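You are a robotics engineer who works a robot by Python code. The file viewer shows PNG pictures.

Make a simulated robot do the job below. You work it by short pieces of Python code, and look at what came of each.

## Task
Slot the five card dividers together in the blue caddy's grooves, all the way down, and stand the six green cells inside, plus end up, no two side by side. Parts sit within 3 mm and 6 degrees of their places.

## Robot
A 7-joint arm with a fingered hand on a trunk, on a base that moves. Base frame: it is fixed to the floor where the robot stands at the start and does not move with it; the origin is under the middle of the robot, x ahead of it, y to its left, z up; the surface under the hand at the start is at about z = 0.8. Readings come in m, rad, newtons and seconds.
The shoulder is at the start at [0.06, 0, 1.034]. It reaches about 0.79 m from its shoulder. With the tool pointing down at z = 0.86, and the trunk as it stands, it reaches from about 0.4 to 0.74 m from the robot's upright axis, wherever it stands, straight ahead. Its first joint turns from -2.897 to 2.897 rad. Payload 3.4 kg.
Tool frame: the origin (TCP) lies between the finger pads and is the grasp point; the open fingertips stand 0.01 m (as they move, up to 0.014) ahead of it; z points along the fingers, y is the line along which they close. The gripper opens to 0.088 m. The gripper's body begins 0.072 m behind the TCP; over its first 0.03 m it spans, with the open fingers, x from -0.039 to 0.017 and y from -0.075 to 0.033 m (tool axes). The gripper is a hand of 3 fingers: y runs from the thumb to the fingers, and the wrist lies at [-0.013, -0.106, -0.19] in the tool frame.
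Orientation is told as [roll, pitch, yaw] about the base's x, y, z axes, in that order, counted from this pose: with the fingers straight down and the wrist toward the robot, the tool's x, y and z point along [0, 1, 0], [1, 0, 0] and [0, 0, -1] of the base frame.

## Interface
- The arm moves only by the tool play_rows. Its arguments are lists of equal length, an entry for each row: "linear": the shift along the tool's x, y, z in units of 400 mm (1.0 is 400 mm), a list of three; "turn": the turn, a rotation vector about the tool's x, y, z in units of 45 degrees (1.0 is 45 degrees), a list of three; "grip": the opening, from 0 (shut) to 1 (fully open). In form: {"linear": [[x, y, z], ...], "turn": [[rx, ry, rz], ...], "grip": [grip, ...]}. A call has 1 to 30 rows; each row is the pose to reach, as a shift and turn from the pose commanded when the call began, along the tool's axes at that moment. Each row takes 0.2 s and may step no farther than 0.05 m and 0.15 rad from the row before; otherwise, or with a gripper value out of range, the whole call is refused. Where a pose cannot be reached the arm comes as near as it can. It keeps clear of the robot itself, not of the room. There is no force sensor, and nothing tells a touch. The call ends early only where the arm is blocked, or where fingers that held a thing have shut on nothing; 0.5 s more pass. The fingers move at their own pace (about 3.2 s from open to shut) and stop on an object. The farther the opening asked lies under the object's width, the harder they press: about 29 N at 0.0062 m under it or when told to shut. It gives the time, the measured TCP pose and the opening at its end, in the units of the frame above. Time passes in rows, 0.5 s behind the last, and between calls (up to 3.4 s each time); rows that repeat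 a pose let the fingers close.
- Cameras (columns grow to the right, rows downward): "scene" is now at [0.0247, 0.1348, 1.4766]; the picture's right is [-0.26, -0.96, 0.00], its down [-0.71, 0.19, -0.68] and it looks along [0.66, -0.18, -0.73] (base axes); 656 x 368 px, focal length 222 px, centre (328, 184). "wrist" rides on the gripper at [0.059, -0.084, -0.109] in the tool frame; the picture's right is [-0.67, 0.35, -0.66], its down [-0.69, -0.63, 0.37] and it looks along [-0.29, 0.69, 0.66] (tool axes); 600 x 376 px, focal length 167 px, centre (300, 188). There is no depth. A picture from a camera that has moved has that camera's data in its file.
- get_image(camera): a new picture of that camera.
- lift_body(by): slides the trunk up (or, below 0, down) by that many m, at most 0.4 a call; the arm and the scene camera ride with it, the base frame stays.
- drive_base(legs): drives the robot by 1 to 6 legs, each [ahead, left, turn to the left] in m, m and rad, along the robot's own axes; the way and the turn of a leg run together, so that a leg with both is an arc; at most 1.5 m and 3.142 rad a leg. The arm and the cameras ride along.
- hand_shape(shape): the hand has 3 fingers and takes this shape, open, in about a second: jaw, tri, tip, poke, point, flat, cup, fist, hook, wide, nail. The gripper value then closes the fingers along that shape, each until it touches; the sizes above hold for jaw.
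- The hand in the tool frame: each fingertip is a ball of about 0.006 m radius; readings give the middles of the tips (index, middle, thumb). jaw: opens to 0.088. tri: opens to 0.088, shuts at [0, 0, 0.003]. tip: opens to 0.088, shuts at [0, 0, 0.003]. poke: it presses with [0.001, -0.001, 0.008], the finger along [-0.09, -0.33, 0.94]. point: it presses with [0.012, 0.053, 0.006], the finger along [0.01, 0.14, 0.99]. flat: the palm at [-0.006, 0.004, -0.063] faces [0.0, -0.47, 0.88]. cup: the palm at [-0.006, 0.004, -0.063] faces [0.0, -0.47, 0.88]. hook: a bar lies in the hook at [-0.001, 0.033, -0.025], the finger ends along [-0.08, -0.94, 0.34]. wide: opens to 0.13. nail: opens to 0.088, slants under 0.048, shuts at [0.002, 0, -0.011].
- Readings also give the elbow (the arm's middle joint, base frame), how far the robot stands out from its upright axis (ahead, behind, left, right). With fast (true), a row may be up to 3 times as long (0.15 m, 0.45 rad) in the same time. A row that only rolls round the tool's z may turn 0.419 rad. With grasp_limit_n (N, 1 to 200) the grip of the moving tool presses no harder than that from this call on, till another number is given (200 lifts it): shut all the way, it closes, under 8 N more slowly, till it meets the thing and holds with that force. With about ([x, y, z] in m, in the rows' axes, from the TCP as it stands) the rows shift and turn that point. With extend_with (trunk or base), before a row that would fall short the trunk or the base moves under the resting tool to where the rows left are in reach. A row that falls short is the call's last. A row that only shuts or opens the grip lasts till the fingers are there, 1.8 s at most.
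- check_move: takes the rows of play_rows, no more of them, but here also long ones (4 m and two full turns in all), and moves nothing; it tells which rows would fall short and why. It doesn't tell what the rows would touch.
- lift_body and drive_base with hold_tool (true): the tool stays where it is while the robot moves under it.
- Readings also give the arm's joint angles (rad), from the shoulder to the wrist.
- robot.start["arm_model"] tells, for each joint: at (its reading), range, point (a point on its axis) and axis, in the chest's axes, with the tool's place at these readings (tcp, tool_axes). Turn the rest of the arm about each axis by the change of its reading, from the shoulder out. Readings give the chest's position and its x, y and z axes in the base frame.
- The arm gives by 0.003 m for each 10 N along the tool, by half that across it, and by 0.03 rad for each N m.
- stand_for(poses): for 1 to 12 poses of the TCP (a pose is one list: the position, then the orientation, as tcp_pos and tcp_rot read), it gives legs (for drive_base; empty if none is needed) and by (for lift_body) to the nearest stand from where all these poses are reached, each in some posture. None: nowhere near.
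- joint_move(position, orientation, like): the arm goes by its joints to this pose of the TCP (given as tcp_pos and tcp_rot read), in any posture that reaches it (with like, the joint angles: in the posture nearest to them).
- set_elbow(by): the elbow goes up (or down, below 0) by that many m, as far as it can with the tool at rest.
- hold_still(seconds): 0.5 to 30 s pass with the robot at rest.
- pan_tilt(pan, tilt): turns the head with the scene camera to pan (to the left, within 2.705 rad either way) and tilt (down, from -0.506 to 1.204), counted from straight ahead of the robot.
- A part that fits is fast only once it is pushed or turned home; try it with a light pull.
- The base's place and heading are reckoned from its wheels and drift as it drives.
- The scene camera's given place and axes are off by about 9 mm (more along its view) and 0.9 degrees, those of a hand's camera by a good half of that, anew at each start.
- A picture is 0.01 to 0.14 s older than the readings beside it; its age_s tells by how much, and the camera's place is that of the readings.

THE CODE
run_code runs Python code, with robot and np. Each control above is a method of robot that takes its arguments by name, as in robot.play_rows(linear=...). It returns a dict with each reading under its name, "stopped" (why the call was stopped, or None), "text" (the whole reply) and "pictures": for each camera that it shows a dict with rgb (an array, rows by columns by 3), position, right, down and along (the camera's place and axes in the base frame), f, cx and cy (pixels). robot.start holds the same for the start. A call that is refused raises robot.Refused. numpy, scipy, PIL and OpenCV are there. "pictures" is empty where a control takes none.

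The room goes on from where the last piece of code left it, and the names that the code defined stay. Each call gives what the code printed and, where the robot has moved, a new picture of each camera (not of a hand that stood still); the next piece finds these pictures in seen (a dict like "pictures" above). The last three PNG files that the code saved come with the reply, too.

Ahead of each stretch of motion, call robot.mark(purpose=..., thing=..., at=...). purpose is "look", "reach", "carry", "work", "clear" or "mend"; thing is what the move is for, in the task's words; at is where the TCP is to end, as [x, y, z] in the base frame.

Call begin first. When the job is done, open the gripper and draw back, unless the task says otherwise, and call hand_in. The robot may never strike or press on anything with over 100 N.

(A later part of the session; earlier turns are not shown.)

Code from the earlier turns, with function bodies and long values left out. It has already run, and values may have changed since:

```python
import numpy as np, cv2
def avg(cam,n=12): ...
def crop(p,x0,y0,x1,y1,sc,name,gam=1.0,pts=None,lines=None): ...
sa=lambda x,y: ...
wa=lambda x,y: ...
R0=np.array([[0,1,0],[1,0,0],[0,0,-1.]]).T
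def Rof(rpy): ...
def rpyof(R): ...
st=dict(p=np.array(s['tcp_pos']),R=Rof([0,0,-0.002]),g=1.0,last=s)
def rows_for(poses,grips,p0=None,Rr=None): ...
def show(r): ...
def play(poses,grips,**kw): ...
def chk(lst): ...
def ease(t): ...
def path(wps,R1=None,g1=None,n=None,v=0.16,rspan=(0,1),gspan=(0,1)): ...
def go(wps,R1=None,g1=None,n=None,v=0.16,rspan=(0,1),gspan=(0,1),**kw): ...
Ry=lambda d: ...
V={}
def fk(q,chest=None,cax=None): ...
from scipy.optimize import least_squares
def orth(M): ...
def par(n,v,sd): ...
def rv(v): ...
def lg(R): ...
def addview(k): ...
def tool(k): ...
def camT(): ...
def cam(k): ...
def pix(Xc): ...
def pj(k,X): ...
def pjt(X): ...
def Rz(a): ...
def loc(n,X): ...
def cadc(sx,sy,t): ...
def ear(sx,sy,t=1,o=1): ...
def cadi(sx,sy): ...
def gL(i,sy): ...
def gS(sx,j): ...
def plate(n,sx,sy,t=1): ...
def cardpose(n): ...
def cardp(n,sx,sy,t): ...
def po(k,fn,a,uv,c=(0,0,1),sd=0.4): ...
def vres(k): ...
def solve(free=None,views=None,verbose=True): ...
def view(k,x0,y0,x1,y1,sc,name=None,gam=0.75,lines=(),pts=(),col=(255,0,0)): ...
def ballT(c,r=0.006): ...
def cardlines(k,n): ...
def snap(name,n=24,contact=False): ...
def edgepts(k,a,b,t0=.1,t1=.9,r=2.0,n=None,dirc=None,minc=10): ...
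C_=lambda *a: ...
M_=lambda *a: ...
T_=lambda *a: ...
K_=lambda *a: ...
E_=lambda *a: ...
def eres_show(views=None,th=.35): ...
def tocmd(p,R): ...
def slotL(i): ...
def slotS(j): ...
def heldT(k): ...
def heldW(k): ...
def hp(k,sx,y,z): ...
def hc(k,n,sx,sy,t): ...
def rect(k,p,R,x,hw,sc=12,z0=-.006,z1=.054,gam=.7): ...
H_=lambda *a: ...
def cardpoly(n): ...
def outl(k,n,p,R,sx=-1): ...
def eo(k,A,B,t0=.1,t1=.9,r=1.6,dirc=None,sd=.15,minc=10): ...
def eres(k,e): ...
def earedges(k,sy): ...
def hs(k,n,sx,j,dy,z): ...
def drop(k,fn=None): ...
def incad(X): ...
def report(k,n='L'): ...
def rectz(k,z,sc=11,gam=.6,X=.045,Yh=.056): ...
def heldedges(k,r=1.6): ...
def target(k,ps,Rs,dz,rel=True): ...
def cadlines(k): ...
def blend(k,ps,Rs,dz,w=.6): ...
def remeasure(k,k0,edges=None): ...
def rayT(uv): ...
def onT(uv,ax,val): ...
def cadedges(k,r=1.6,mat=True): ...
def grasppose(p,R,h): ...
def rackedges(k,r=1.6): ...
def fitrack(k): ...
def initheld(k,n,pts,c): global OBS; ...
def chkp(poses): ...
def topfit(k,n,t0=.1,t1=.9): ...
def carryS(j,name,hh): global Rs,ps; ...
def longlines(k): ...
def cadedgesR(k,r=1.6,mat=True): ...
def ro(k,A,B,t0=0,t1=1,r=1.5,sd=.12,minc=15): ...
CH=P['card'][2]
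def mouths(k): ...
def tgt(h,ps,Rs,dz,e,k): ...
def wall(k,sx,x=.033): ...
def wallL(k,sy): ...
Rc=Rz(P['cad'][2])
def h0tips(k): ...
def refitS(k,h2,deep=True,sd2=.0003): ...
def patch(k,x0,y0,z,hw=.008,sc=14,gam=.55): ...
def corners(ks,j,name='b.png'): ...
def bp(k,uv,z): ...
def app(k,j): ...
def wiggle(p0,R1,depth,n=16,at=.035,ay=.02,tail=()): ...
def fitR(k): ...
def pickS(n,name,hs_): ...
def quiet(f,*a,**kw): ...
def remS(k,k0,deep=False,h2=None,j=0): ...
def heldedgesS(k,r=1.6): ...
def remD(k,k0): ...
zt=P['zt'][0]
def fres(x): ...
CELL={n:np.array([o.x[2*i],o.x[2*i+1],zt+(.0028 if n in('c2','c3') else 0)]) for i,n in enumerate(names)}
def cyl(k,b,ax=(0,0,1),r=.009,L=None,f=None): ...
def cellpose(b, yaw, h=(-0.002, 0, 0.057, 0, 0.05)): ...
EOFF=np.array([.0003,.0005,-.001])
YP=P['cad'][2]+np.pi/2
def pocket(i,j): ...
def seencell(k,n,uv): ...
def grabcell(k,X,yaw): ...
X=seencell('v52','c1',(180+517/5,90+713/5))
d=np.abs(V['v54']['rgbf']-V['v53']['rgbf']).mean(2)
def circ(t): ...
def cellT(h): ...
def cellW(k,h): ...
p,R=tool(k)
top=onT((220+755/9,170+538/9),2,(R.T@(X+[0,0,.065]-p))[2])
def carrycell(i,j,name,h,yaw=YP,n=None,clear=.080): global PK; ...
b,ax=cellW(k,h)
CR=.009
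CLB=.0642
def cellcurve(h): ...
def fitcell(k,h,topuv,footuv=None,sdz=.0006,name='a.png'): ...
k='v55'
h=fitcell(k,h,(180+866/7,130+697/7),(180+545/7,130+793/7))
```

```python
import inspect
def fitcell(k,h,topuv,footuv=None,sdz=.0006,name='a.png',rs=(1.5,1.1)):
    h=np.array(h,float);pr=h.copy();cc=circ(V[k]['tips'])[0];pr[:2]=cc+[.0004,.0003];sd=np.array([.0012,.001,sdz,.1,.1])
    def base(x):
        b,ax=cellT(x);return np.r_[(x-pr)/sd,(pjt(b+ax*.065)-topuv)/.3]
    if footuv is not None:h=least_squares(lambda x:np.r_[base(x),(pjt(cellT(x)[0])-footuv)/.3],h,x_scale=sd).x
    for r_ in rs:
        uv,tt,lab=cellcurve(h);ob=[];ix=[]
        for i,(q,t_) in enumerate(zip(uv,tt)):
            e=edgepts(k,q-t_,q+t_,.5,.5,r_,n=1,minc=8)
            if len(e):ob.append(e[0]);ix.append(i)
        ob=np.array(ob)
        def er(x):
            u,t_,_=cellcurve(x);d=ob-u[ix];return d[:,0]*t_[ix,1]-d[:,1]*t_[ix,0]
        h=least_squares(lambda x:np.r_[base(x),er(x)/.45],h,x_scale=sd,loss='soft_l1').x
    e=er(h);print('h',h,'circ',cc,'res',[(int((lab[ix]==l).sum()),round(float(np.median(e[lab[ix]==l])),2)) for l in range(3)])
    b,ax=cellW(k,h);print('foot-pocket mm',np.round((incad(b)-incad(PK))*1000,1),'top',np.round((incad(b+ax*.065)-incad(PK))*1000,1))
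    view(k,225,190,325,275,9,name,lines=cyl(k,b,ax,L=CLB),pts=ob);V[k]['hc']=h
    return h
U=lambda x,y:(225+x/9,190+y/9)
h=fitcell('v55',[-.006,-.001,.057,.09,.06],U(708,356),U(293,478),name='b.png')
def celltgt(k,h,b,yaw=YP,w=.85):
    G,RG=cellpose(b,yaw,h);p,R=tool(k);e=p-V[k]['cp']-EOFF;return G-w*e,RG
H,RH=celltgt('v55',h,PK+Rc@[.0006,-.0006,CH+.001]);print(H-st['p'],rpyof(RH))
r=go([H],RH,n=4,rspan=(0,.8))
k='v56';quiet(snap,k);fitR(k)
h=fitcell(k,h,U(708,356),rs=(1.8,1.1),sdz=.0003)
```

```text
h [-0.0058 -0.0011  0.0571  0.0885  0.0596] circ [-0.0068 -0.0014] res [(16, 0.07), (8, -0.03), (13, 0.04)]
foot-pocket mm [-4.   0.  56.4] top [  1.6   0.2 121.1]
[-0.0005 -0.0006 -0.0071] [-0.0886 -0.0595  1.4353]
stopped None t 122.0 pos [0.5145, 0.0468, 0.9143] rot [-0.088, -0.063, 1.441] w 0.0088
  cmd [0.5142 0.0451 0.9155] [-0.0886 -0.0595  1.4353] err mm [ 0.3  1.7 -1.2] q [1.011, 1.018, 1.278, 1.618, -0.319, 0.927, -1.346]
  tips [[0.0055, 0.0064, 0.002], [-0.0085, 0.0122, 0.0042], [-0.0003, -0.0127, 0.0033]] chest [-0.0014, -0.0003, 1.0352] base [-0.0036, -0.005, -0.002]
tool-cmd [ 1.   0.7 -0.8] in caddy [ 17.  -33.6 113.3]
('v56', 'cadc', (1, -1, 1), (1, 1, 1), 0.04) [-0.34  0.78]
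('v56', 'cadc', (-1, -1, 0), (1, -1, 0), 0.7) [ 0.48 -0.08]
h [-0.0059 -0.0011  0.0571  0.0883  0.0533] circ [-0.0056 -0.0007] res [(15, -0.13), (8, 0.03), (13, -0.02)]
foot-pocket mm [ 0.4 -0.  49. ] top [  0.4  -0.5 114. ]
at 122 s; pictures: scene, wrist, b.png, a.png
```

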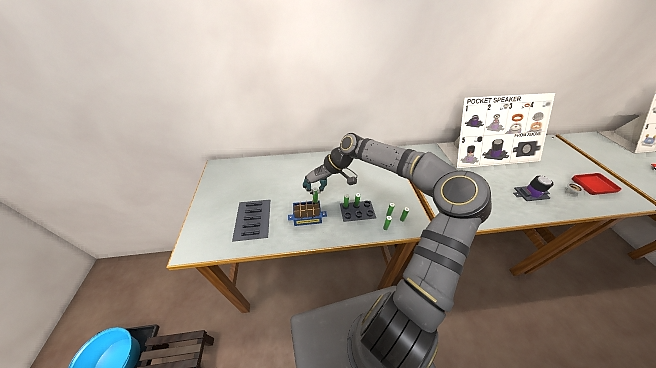

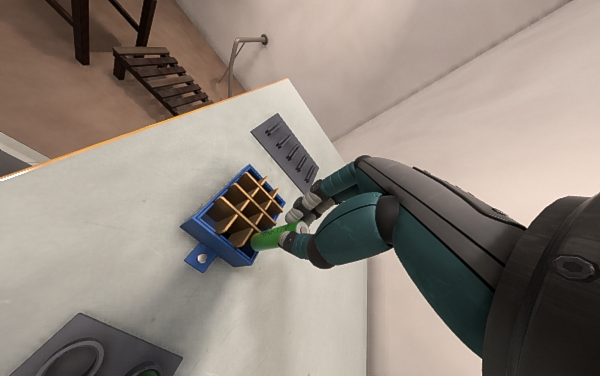

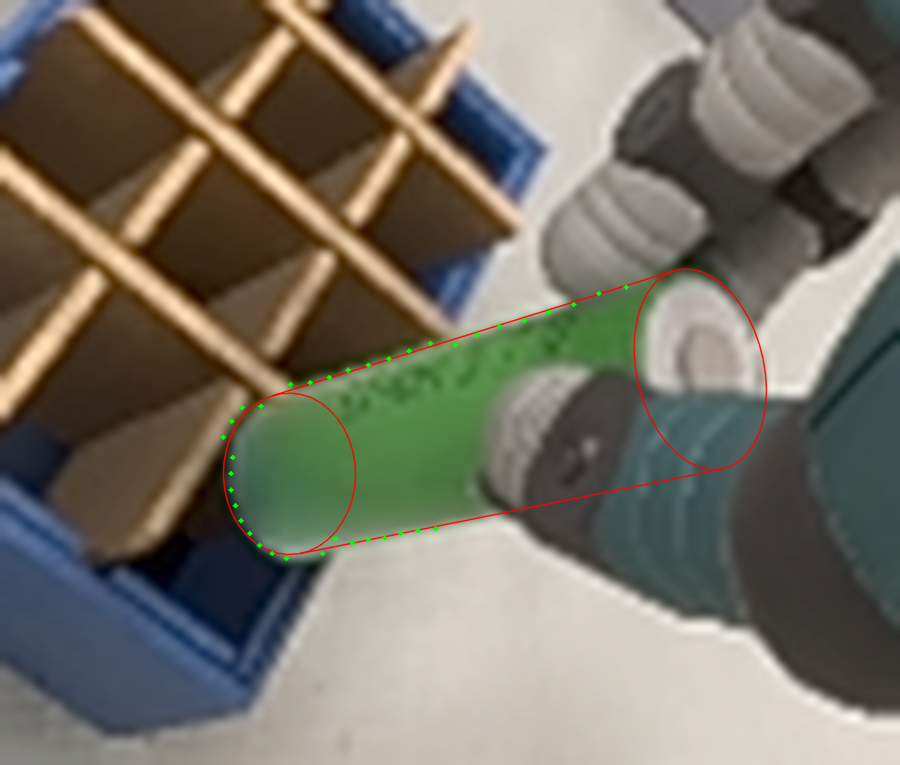

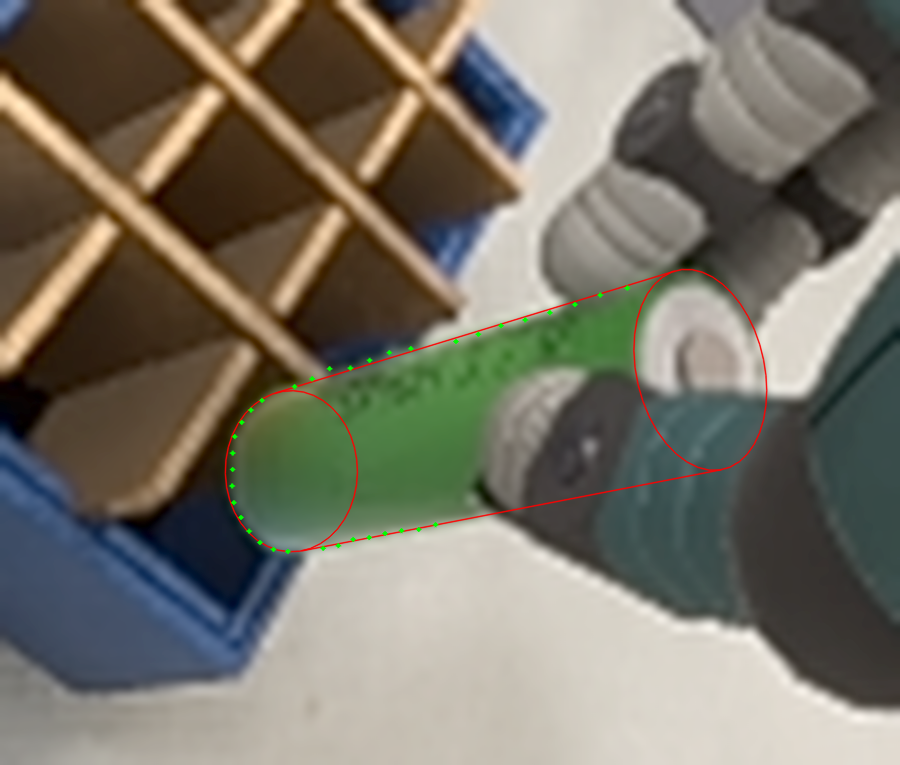

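```python
print(st['p'],rpyof(st['R']),st['g'],h,PK,EOFF,YP)
```

```text
[0.5142 0.0451 0.9155] [-0.0886 -0.0595  1.4353] 0.0 [-0.0059 -0.0011  0.0571  0.0883  0.0533] [0.5208 0.0447 0.806 ] [ 0.0003  0.0005 -0.001 ] 1.4356517944712772
at 122 s; pictures: none, as the robot has not moved
```

```python
T,RT=celltgt('v56',h,PK+[0,0,.002])
print(T,rpyof(RT),T-st['p'])
r=go([T+[0,0,.024]],RT,n=6,rspan=(0,.6))
snap('v57');fitR('v57');h2=fitcell('v57',h,U(708,356))
```

```text
[0.514  0.0457 0.8685] [-0.0884 -0.0532  1.435 ] [-0.0002  0.0006 -0.0469]
stopped None t 123.5 pos [0.5142, 0.0466, 0.8902] rot [-0.088, -0.054, 1.441] w 0.0088
  cmd [0.514  0.0457 0.8925] [-0.0884 -0.0532  1.435 ] err mm [ 0.2  0.9 -2.3] q [0.993, 1.045, 1.237, 1.637, -0.342, 0.88, -1.358]
  tips [[0.0055, 0.0064, 0.002], [-0.0085, 0.0122, 0.0042], [-0.0003, -0.0127, 0.0033]] chest [-0.0014, -0.0003, 1.0352] base [-0.0036, -0.005, -0.002]
cam in tool [ 0.0593 -0.0845 -0.1091] [-0.6689  0.3492 -0.6561] [-0.2852  0.6946  0.6604]
tool-cmd [-0.   1.  -1.9] in caddy [ 15.7 -32.9  89.3]
('v57', 'cadc', (1, -1, 1), (1, 1, 1), 0.04) [-0.27  0.86]
h [-0.0056 -0.0005  0.057   0.0493  0.0483] circ [-0.0056 -0.0007] res [(15, 0.2), (8, -0.2), (7, 0.1)]
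foot-pocket mm [ 1.   1.1 25.2] top [-1.6  0.8 90.1]
at 124 s; pictures: scene, wrist, a.png
```

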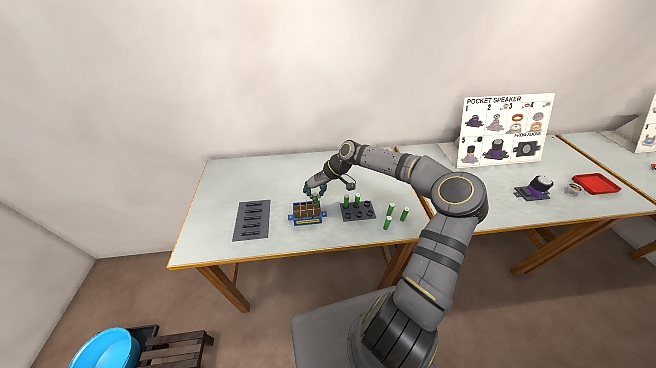

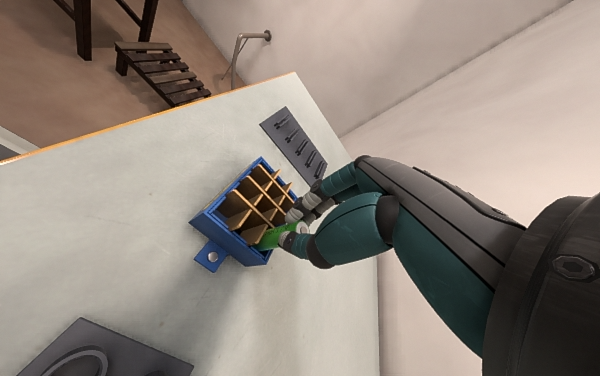

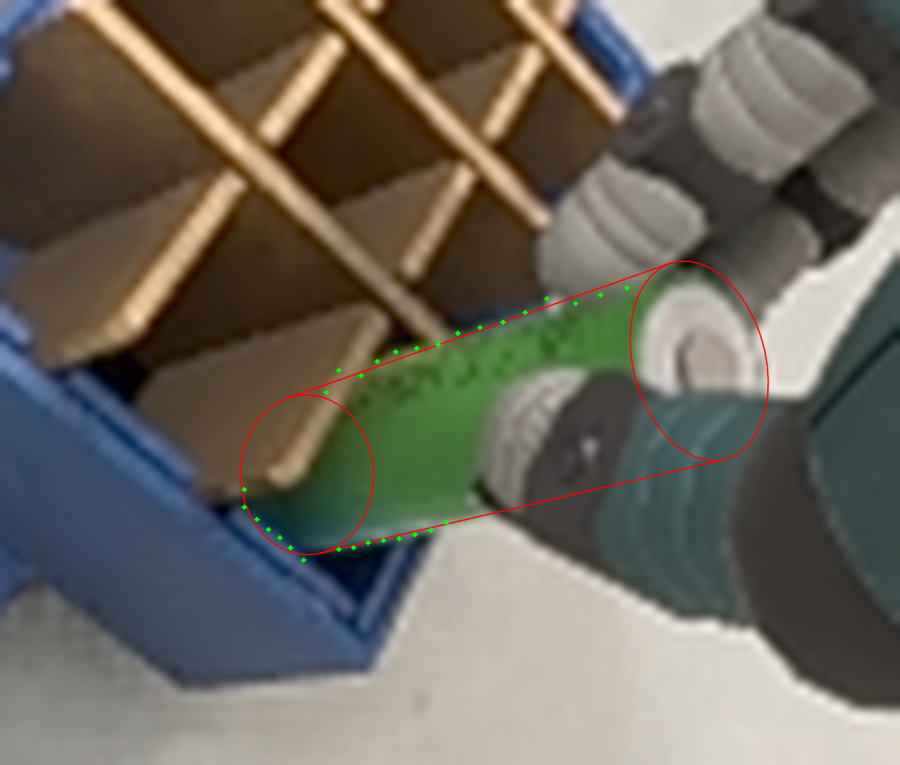

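```python
r=go([st['p']+[0.0005,-.0003,-.0245]],n=6)
if r['tcp_pos'][2]-st['p'][2]<0.001:
    robot.mark(purpose='clear',thing='green cell 1',at=st['p'].tolist())
    r=play([(st['p'],st['R'])],[.31])
snap('v58');fitR('v58')
view('v58',225,190,325,275,9,'a.png',lines=cyl('v58',PK,L=CLB));
```

```text
stopped None t 125.1 pos [0.5146, 0.0457, 0.8658] rot [-0.087, -0.054, 1.441] w 0.0088
  cmd [0.5145 0.0454 0.868 ] [-0.0884 -0.0532  1.435 ] err mm [ 0.1  0.3 -2.2] q [0.976, 1.086, 1.197, 1.637, -0.361, 0.841, -1.381]
  tips [[0.0055, 0.0064, 0.002], [-0.0085, 0.0122, 0.0042], [-0.0003, -0.0127, 0.0033]] chest [-0.0014, -0.0003, 1.0352] base [-0.0036, -0.005, -0.002]
stopped None t 126.5 pos [0.5146, 0.0457, 0.8658] rot [-0.088, -0.054, 1.441] w 0.0269
  cmd [0.5145 0.0454 0.868 ] [-0.0884 -0.0532  1.435 ] err mm [ 0.1  0.3 -2.2] q [0.976, 1.086, 1.197, 1.639, -0.361, 0.841, -1.381]
  tips [[0.0043, 0.0193, 0.0025], [-0.009, 0.0195, 0.0044], [0.0001, -0.0198, 0.0018]] chest [-0.0014, -0.0003, 1.0352] base [-0.0036, -0.005, -0.002]
cam in tool [ 0.0575 -0.0845 -0.1102] [-0.6697  0.3495 -0.6552] [-0.2852  0.6937  0.6614]
tool-cmd [ 0.6  0.6 -1.2] in caddy [ 16.9 -33.5  65.5]
('v58', 'cadc', (1, -1, 1), (1, 1, 1), 0.04) [-0.46  0.41]
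('v58', 'cadc', (-1, -1, 0), (1, -1, 0), 0.7) [ 0.67 -0.14]
at 127 s; pictures: scene, wrist, a.png
```

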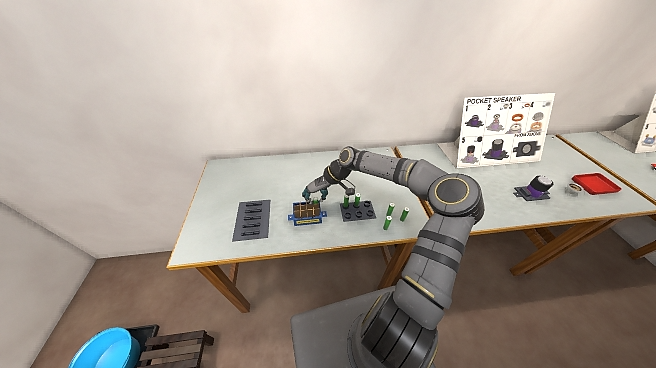

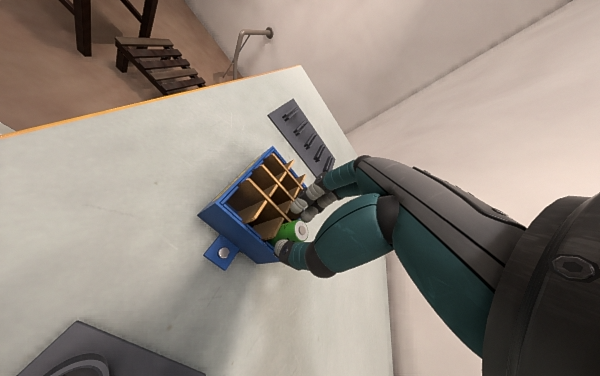

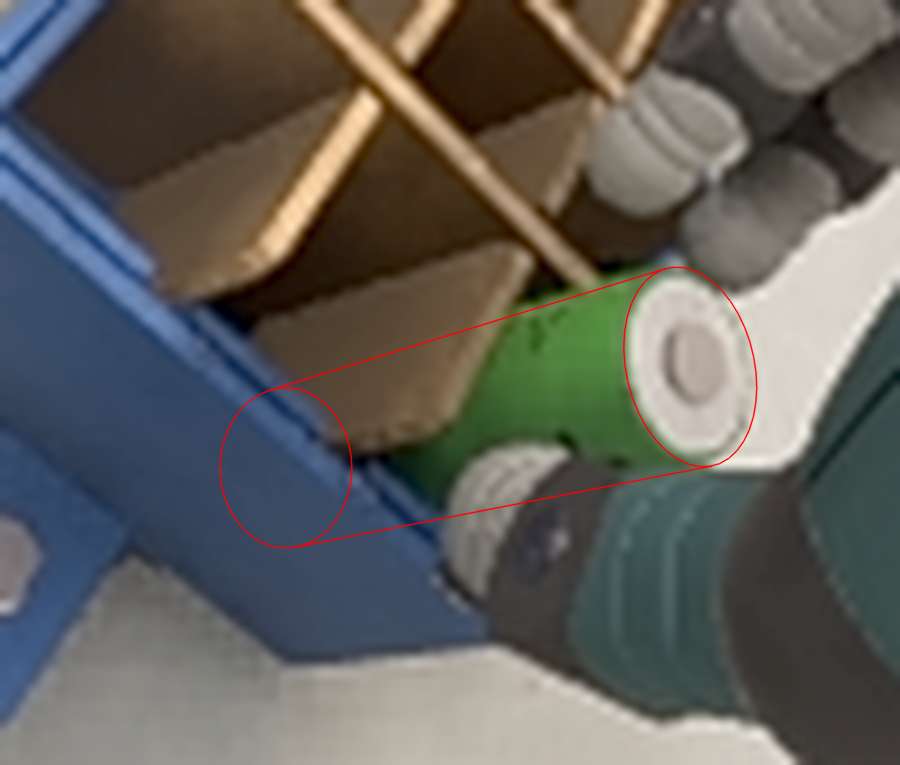

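```python
H0=(-.0038,0,.057,0,.05)
def reachcell(n,name,yaw,nrows=None,g=.33):
    G,RG=cellpose(CELL[n],yaw,H0)
    robot.mark(purpose='reach',thing=name,at=G.tolist())
    p0=st['p'].copy();d=G-p0;d[2]=0;L=np.linalg.norm(d);d/=L;zc=p0[2]+.036
    wp=[p0+[0,0,.02],np.r_[(p0+d*.018)[:2],zc],np.r_[(p0+d*L/2)[:2],zc+.006],np.r_[(G-d*.018)[:2],zc],G+[0,0,.022]]
    return path(wp,RG,g,n=nrows or int(np.ceil((L+.06)/.02))+1,rspan=(.2,.95),gspan=(.2,.8))
def grabcell(k,X,yaw):
    G,RG=cellpose(X,yaw,H0);G=G-.7*(tool(k)[0]-V[k]['cp']-EOFF)
    po_,gr=path([G],RG,n=4)
    return play(po_+[po_[-1]],gr+[0],grasp_limit_n=10)
Y2=.87
po_,gr=reachcell('c2','green cell 2',Y2,11,g=.31)
for q,R in po_:print(np.round(q-st['p'],4),rpyof(R))
chkp(po_)
r=play(po_,gr)
snap('v59')
view('v59',200,170,340,290,7,'a.png',lines=cyl('v59',CELL['c2'],L=CLB)+cyl('v59',CELL['c3'],L=CLB));
```

```text
[0.     0.     0.0034] [-0.0884 -0.0532  1.435 ]
[0.     0.     0.0121] [-0.0884 -0.0532  1.435 ]
[-0.0001 -0.0008  0.0231] [-0.0861 -0.0538  1.42  ]
[-0.0017 -0.014   0.0344] [-0.0777 -0.0555  1.3657]
[-0.0038 -0.0324  0.0396] [-0.0648 -0.0573  1.2831]
[-0.0065 -0.0547  0.042 ] [-0.0492 -0.058   1.1845]
[-0.009  -0.0761  0.0402] [-0.0331 -0.0571  1.0818]
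[-0.0111 -0.0934  0.0361] [-0.0184 -0.0549  0.9874]
[-0.0123 -0.104   0.0292] [-0.007  -0.0521  0.9134]
[-0.013  -0.1098  0.0219] [-0.0007 -0.0502  0.8719]
[-0.0132 -0.1117  0.0191] [ 0.    -0.05   0.867]
every row is in reach
fingertips at the last pose, as now bent (base frame): [[0.51, -0.048, 0.883], [0.521, -0.057, 0.882], [0.489, -0.081, 0.883]]
stopped None t 129.3 pos [0.5033, -0.065, 0.886] rot [-0.001, -0.05, 0.869] w 0.0272
  cmd [ 0.5012 -0.0663  0.8871] [ 0.    -0.05   0.867] err mm [ 2.1  1.3 -1.1] q [1.299, 0.916, 1.189, 1.791, -0.269, 0.667, -1.096]
  tips [[0.0043, 0.0193, 0.0025], [-0.0089, 0.0199, 0.0042], [0.0001, -0.0198, 0.0018]] chest [-0.0016, -0.0004, 1.0355] base [-0.0036, -0.005, -0.002]
cam in tool [ 0.0581 -0.085  -0.1099] [-0.6679  0.3495 -0.657 ] [-0.2857  0.6946  0.6601]
at 129 s; pictures: scene, wrist, a.png
```

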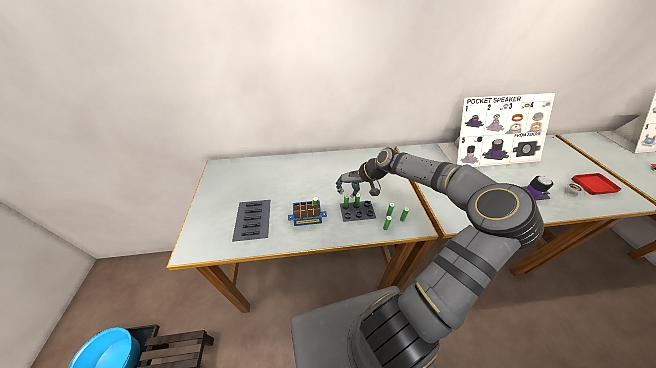

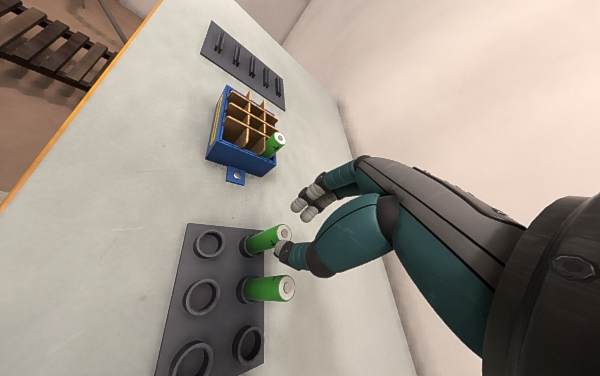

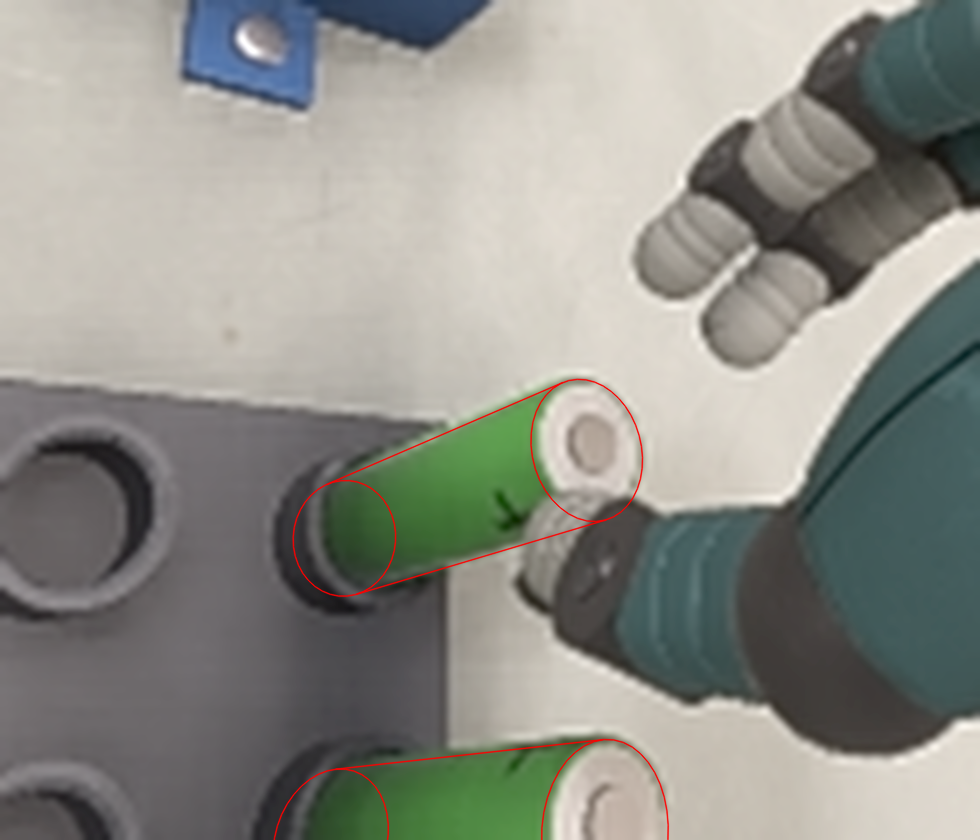

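```python
X=seencell('v59','c2',(200+595/7,170+442/7))
r=grabcell('v59',X,Y2)
snap('v60')
view('v60',225,190,325,275,9,'a.png',lines=cyl('v60',X,L=CLB));
```

```text
c2 seen-model mm [0.9 0.7 0. ] tool-cmd [ 1.   0.7 -0.7]
stopped None t 132.2 pos [0.5011, -0.0662, 0.8654] rot [-0.002, -0.049, 0.871] w 0.0108
  cmd [ 0.5017 -0.0657  0.8649] [ 0.    -0.05   0.867] err mm [-0.6 -0.5  0.5] q [1.278, 0.953, 1.148, 1.798, -0.288, 0.623, -1.112]
  tips [[0.0052, 0.0088, 0.0031], [-0.0086, 0.0122, 0.0024], [-0.0004, -0.0128, 0.0034]] chest [-0.0015, -0.0004, 1.0355] base [-0.0036, -0.005, -0.002]
cam in tool [ 0.0584 -0.0837 -0.1095] [-0.6713  0.3465 -0.6552] [-0.2858  0.6946  0.6602]
at 132 s; pictures: scene, wrist, a.png
```

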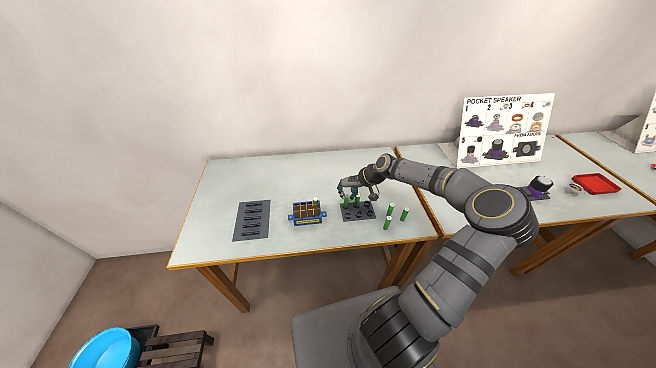

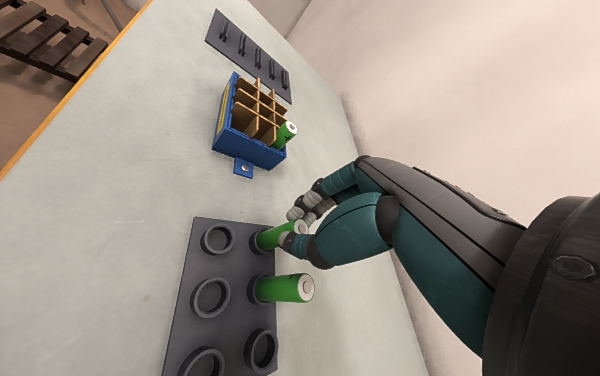

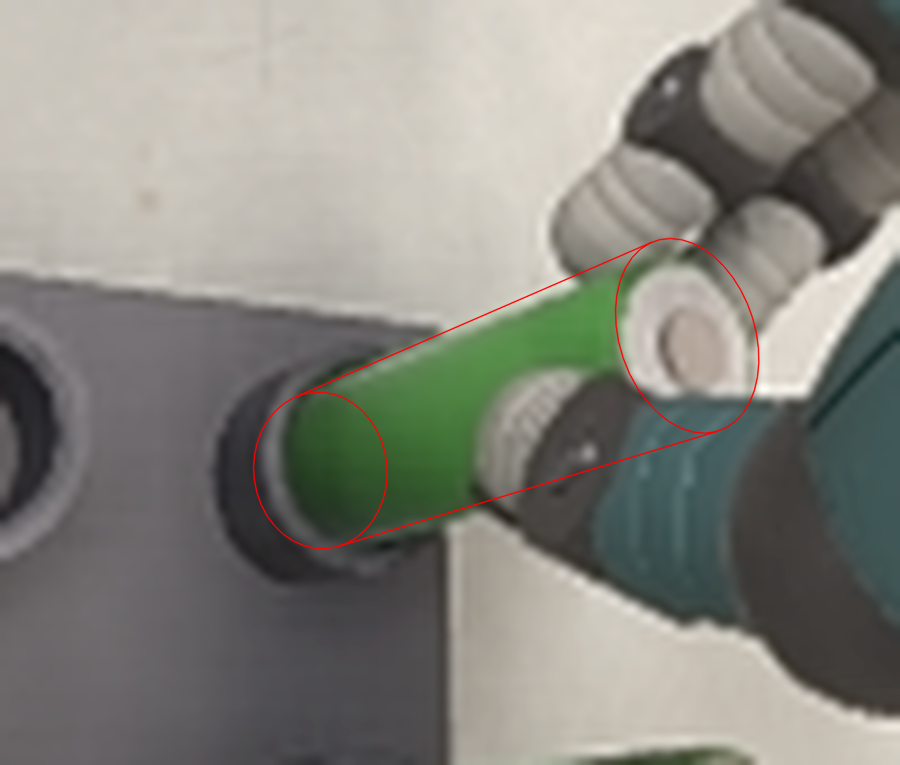

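```python
cc=circ(V['v60']['tips'])[0];print(cc)
h=np.array([cc[0],cc[1]-.0003,.0578,.0,.045])
r=carrycell(-1,-1.5,'green cell 2',h)
snap('v61');fitR('v61')
view('v61',225,190,325,275,9,'a.png',lines=cyl('v61',*cellW('v61',h),L=CLB));
```

```text
[-0.0043 -0.0003]
stopped None t 135.1 pos [0.4724, 0.0509, 0.9215] rot [0.001, -0.043, 1.436] w 0.0115
  cmd [0.4712 0.0513 0.9233] [ 0.     -0.045   1.4327] err mm [ 1.2 -0.4 -1.8] q [1.098, 0.941, 1.321, 1.752, -0.271, 0.953, -1.285]
  tips [[0.0051, 0.0083, 0.0026], [-0.0086, 0.0122, 0.0024], [-0.0014, -0.0132, 0.0022]] chest [-0.0015, -0.0003, 1.0355] base [-0.0036, -0.005, -0.002]
cam in tool [ 0.0588 -0.0848 -0.1094] [-0.6685  0.3492 -0.6566] [-0.2853  0.6949  0.6601]
tool-cmd [ 0.5  0.  -1.6] in caddy [-26.8 -34.1 120.4]
('v61', 'cadc', (1, -1, 1), (1, 1, 1), 0.04) [-0.16  0.72]
at 135 s; pictures: scene, wrist, a.png
```

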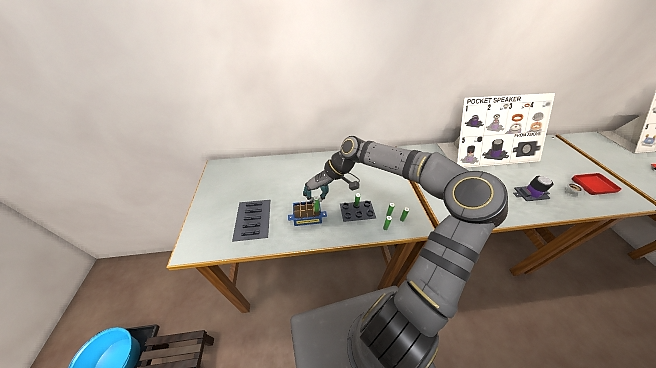

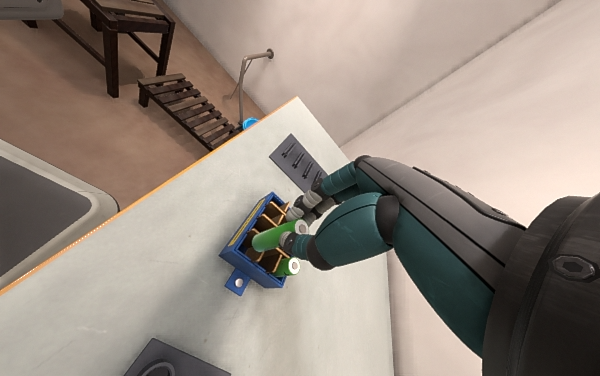

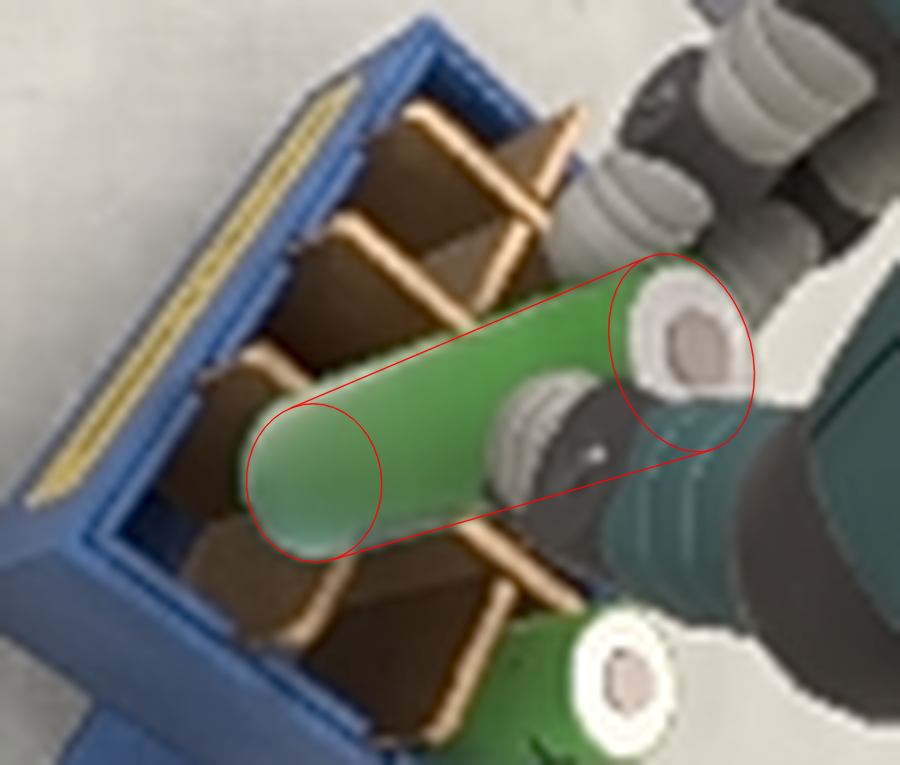

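```python
h=fitcell('v61',h,U(700,347),U(309,476))
```

```text
h [-0.0044 -0.0005  0.0568  0.0274  0.057 ] circ [-0.0048 -0.0004] res [(15, 0.41), (8, -0.53), (13, 0.0)]
foot-pocket mm [-1.3 -1.2 55.9] top [  0.5  -0.3 120.9]
at 135 s; pictures: a.png
```

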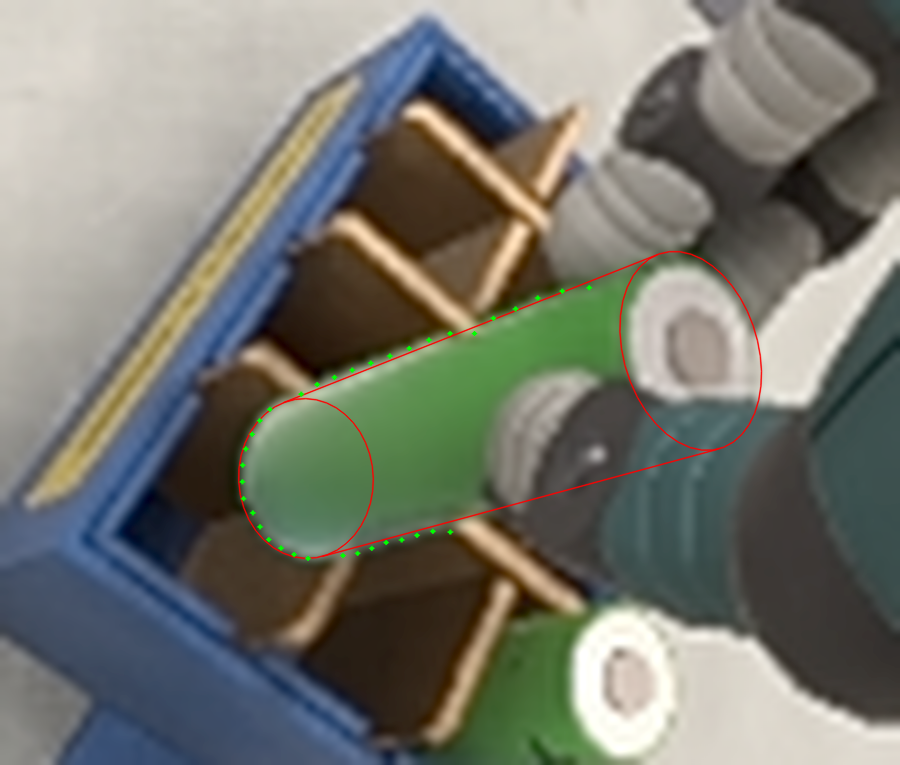

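```python
def entercell(k,h,out=(0,0),zend=.028,n=8):
    T,RT=celltgt(k,h,PK);o=Rc@np.array([out[0],out[1],0.])
    st['T']=T
    wp=[T+[0,0,CH+.002]+o*.0007,T+[0,0,CH-.003]+o*.0007]
    if zend<.04: wp+=[T+[0,0,.037]-o*.0004,T+[0,0,zend]-o*.0004]
    else: wp[-1]=T+[0,0,zend]+o*.0007
    return go(wp,RT,n=n,rspan=(0,.35 if zend<.04 else .5))
r=entercell('v61',h,(-1,-1))
snap('v62');fitR('v62')
view('v62',225,190,325,275,9,'a.png',lines=cyl('v62',*cellW('v62',h),L=CLB));
```

```text
stopped None t 137.0 pos [0.4731, 0.0532, 0.8945] rot [-0.028, -0.052, 1.437] w 0.0113
  cmd [0.4713 0.052  0.8952] [-0.0274 -0.057   1.4334] err mm [ 1.8  1.2 -0.7] q [1.094, 0.983, 1.283, 1.794, -0.3, 0.867, -1.321]
  tips [[0.0051, 0.0083, 0.0026], [-0.0086, 0.0122, 0.0024], [-0.0014, -0.0132, 0.0022]] chest [-0.0015, -0.0003, 1.0355] base [-0.0036, -0.005, -0.002]
cam in tool [ 0.0592 -0.0844 -0.11  ] [-0.6693  0.3493 -0.6557] [-0.283   0.6962  0.6597]
tool-cmd [ 0.8  1.5 -0.5] in caddy [-26.6 -31.9  93.4]
('v62', 'ear', (1, -1, 1), (1, -1, 1, 0), 0.1) [-0.05  0.53]
at 137 s; pictures: scene, wrist, a.png
```

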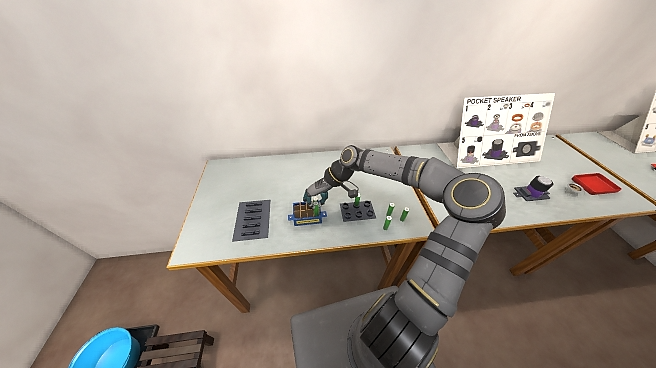

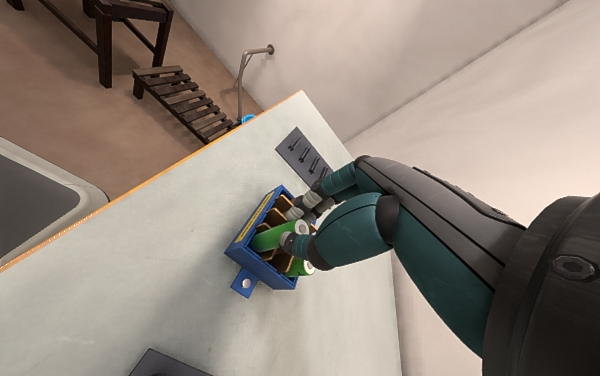

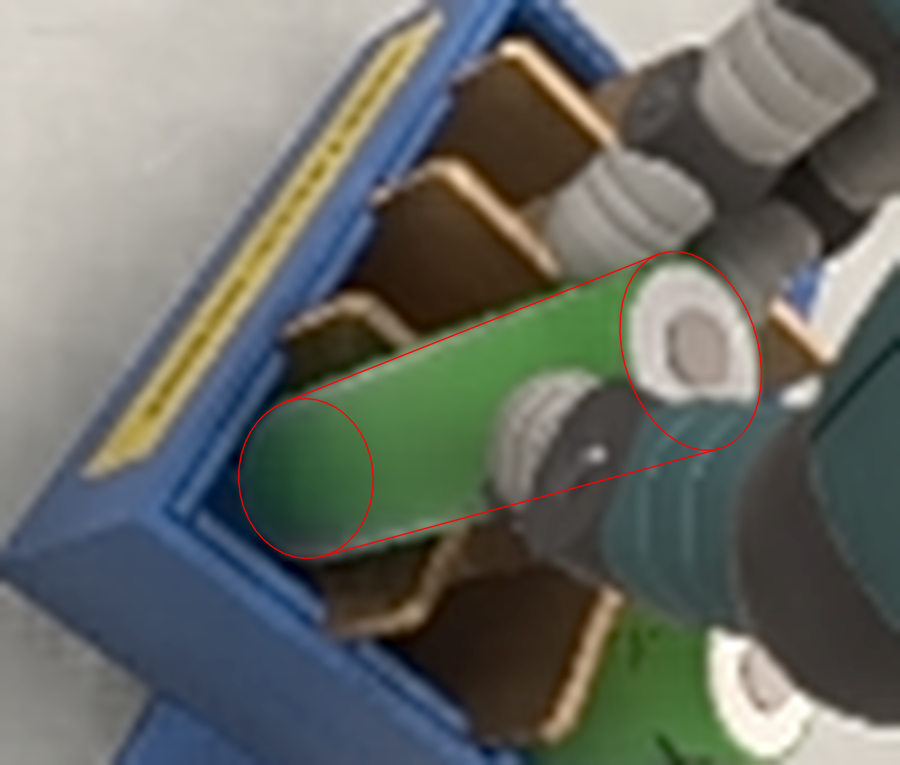

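```python
def setcell(k,h,name,g=.31,n=6):
    b,ax=cellW(k,h);d=PK+[0,0,.001]-b;print('foot-pocket',np.round((incad(b)-incad(PK))*1000,1));d[:2]*=.7
    r=go([st['p']+d],n=n)
    if r['tcp_pos'][2]-st['p'][2]<0.0015 and not r['stopped']:
        robot.mark(purpose='clear',thing=name,at=st['p'].tolist())
        r=play([(st['p'],st['R'])],[g])
    return r
r=setcell('v62',h,'green cell 2')
snap('v63');fitR('v63')
view('v63',225,190,325,275,9,'a.png',lines=cyl('v63',PK,L=CLB));
```

```text
foot-pocket [ 0.6  1.6 28.9]
stopped None t 138.9 pos [0.4724, 0.0513, 0.8663] rot [-0.028, -0.052, 1.437] w 0.012
  cmd [0.4708 0.0509 0.8673] [-0.0274 -0.057   1.4334] err mm [ 1.6  0.4 -1. ] q [1.072, 1.028, 1.225, 1.805, -0.328, 0.817, -1.347]
  tips [[0.0051, 0.0083, 0.0026], [-0.0086, 0.0122, 0.0024], [-0.0003, -0.0127, 0.002]] chest [-0.0015, -0.0003, 1.0355] base [-0.0036, -0.005, -0.002]
stopped None t 140.1 pos [0.4722, 0.0512, 0.8664] rot [-0.028, -0.052, 1.437] w 0.0276
  cmd [0.4708 0.0509 0.8673] [-0.0274 -0.057   1.4334] err mm [ 1.4  0.3 -0.9] q [1.073, 1.028, 1.227, 1.805, -0.328, 0.817, -1.347]
  tips [[0.0051, 0.019, 0.0028], [-0.0086, 0.0184, 0.0027], [0.0005, -0.02, 0.0022]] chest [-0.0015, -0.0003, 1.0355] base [-0.0036, -0.005, -0.002]
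cam in tool [ 0.0589 -0.0845 -0.109 ] [-0.6712  0.3485 -0.6541] [-0.2824  0.6956  0.6606]
tool-cmd [ 1.1  0.7 -1. ] in caddy [-26.7 -33.7  65. ]
at 140 s; pictures: scene, wrist, a.png
```

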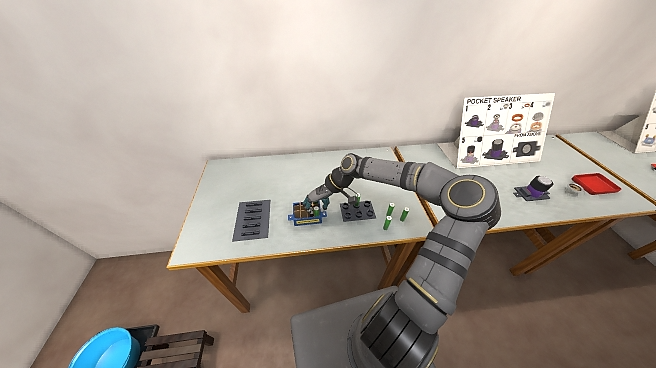

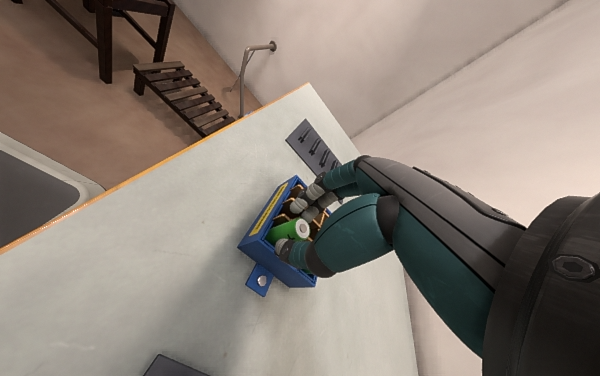

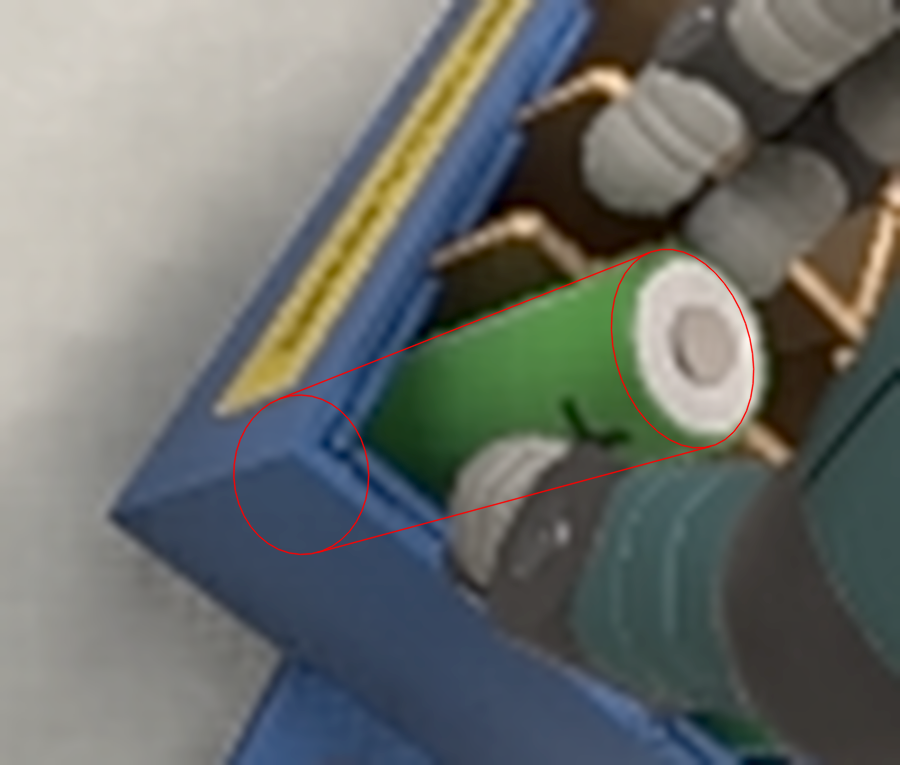

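```python
def bpx(uv,x):
    f=lambda a:pjt(np.array([x,a[0],a[1]]))-np.array(uv)
    return least_squares(f,[-.02,0],x_scale=.001).x
print('thumb joint screw',bpx(U(550,538),.007),'next joint',bpx((312,257),.009), 'index screw',bpx(U(703,22),.012))
po_,gr=reachcell('c3','green cell 3',YP,11,g=.31)
chkp(po_)
r=play(po_,gr)
snap('v64')
view('v64',200,170,340,290,7,'a.png',lines=cyl('v64',CELL['c3'],L=CLB));
```

```text
thumb joint screw [-0.0285 -0.0151] next joint [-0.0377 -0.0442] index screw [ 0.0256 -0.0093]
every row is in reach
fingertips at the last pose, as now bent (base frame): [[0.493, -0.09, 0.883], [0.507, -0.092, 0.883], [0.493, -0.129, 0.883]]
stopped None t 142.8 pos [0.4947, -0.1097, 0.8849] rot [-0.004, -0.052, 1.437] w 0.0286
  cmd [ 0.4947 -0.1101  0.8871] [ 0.     -0.05    1.4327] err mm [ 0.   0.4 -2.2] q [1.168, 1.159, 1.197, 1.358, -0.351, 1.265, -1.593]
  tips [[0.0051, 0.0195, 0.0027], [-0.0086, 0.0184, 0.0027], [0.0005, -0.02, 0.0022]] chest [-0.0015, -0.0004, 1.0359] base [-0.0036, -0.005, -0.002]
cam in tool [ 0.0569 -0.0865 -0.1097] [-0.6704  0.3486 -0.6549] [-0.2851  0.6938  0.6613]
at 143 s; pictures: scene, wrist, a.png
```

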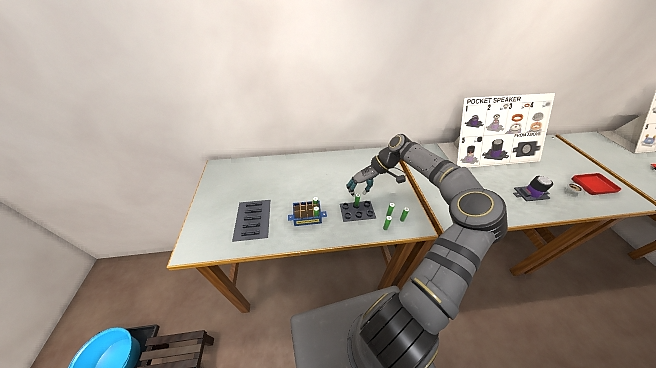

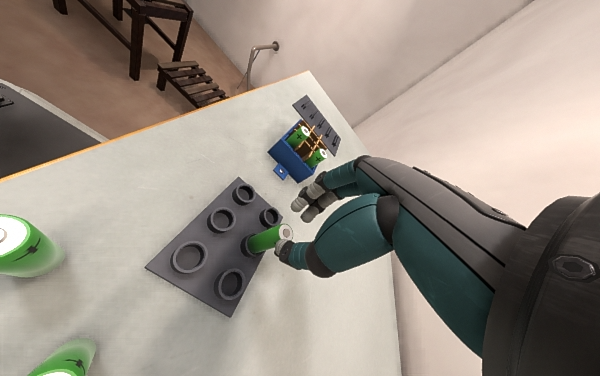

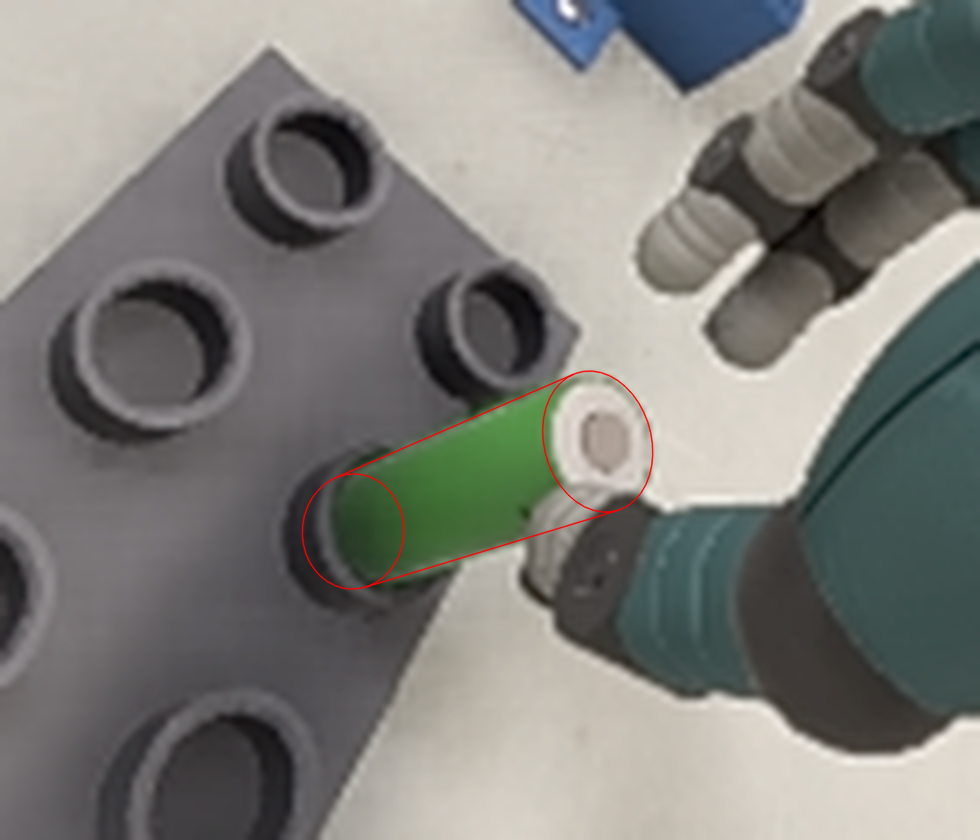

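```python
X=seencell('v64','c3',(200+606/7,170+441/7))
r=grabcell('v64',X,YP)
snap('v65')
view('v65',225,190,325,275,9,'a.png',lines=cyl('v65',X,L=CLB));
cc=circ(V['v65']['tips'])[0];print(cc)
```

```text
c3 seen-model mm [0.8 0.2 0. ] tool-cmd [ 0.1 -0.4 -1.6]
stopped None t 145.8 pos [0.4968, -0.1107, 0.8637] rot [-0.003, -0.051, 1.439] w 0.0138
  cmd [ 0.4956 -0.1092  0.8655] [ 0.     -0.05    1.4327] err mm [ 1.2 -1.5 -1.8] q [1.148, 1.196, 1.168, 1.351, -0.368, 1.234, -1.614]
  tips [[0.005, 0.0095, 0.0023], [-0.0102, 0.0114, 0.0023], [0.0002, -0.0151, 0.0018]] chest [-0.0015, -0.0004, 1.0359] base [-0.0036, -0.005, -0.002]
cam in tool [ 0.0579 -0.0836 -0.1088] [-0.6703  0.348  -0.6555] [-0.2867  0.6933  0.6613]
[-0.0041 -0.0015]
at 146 s; pictures: scene, wrist, a.png
```

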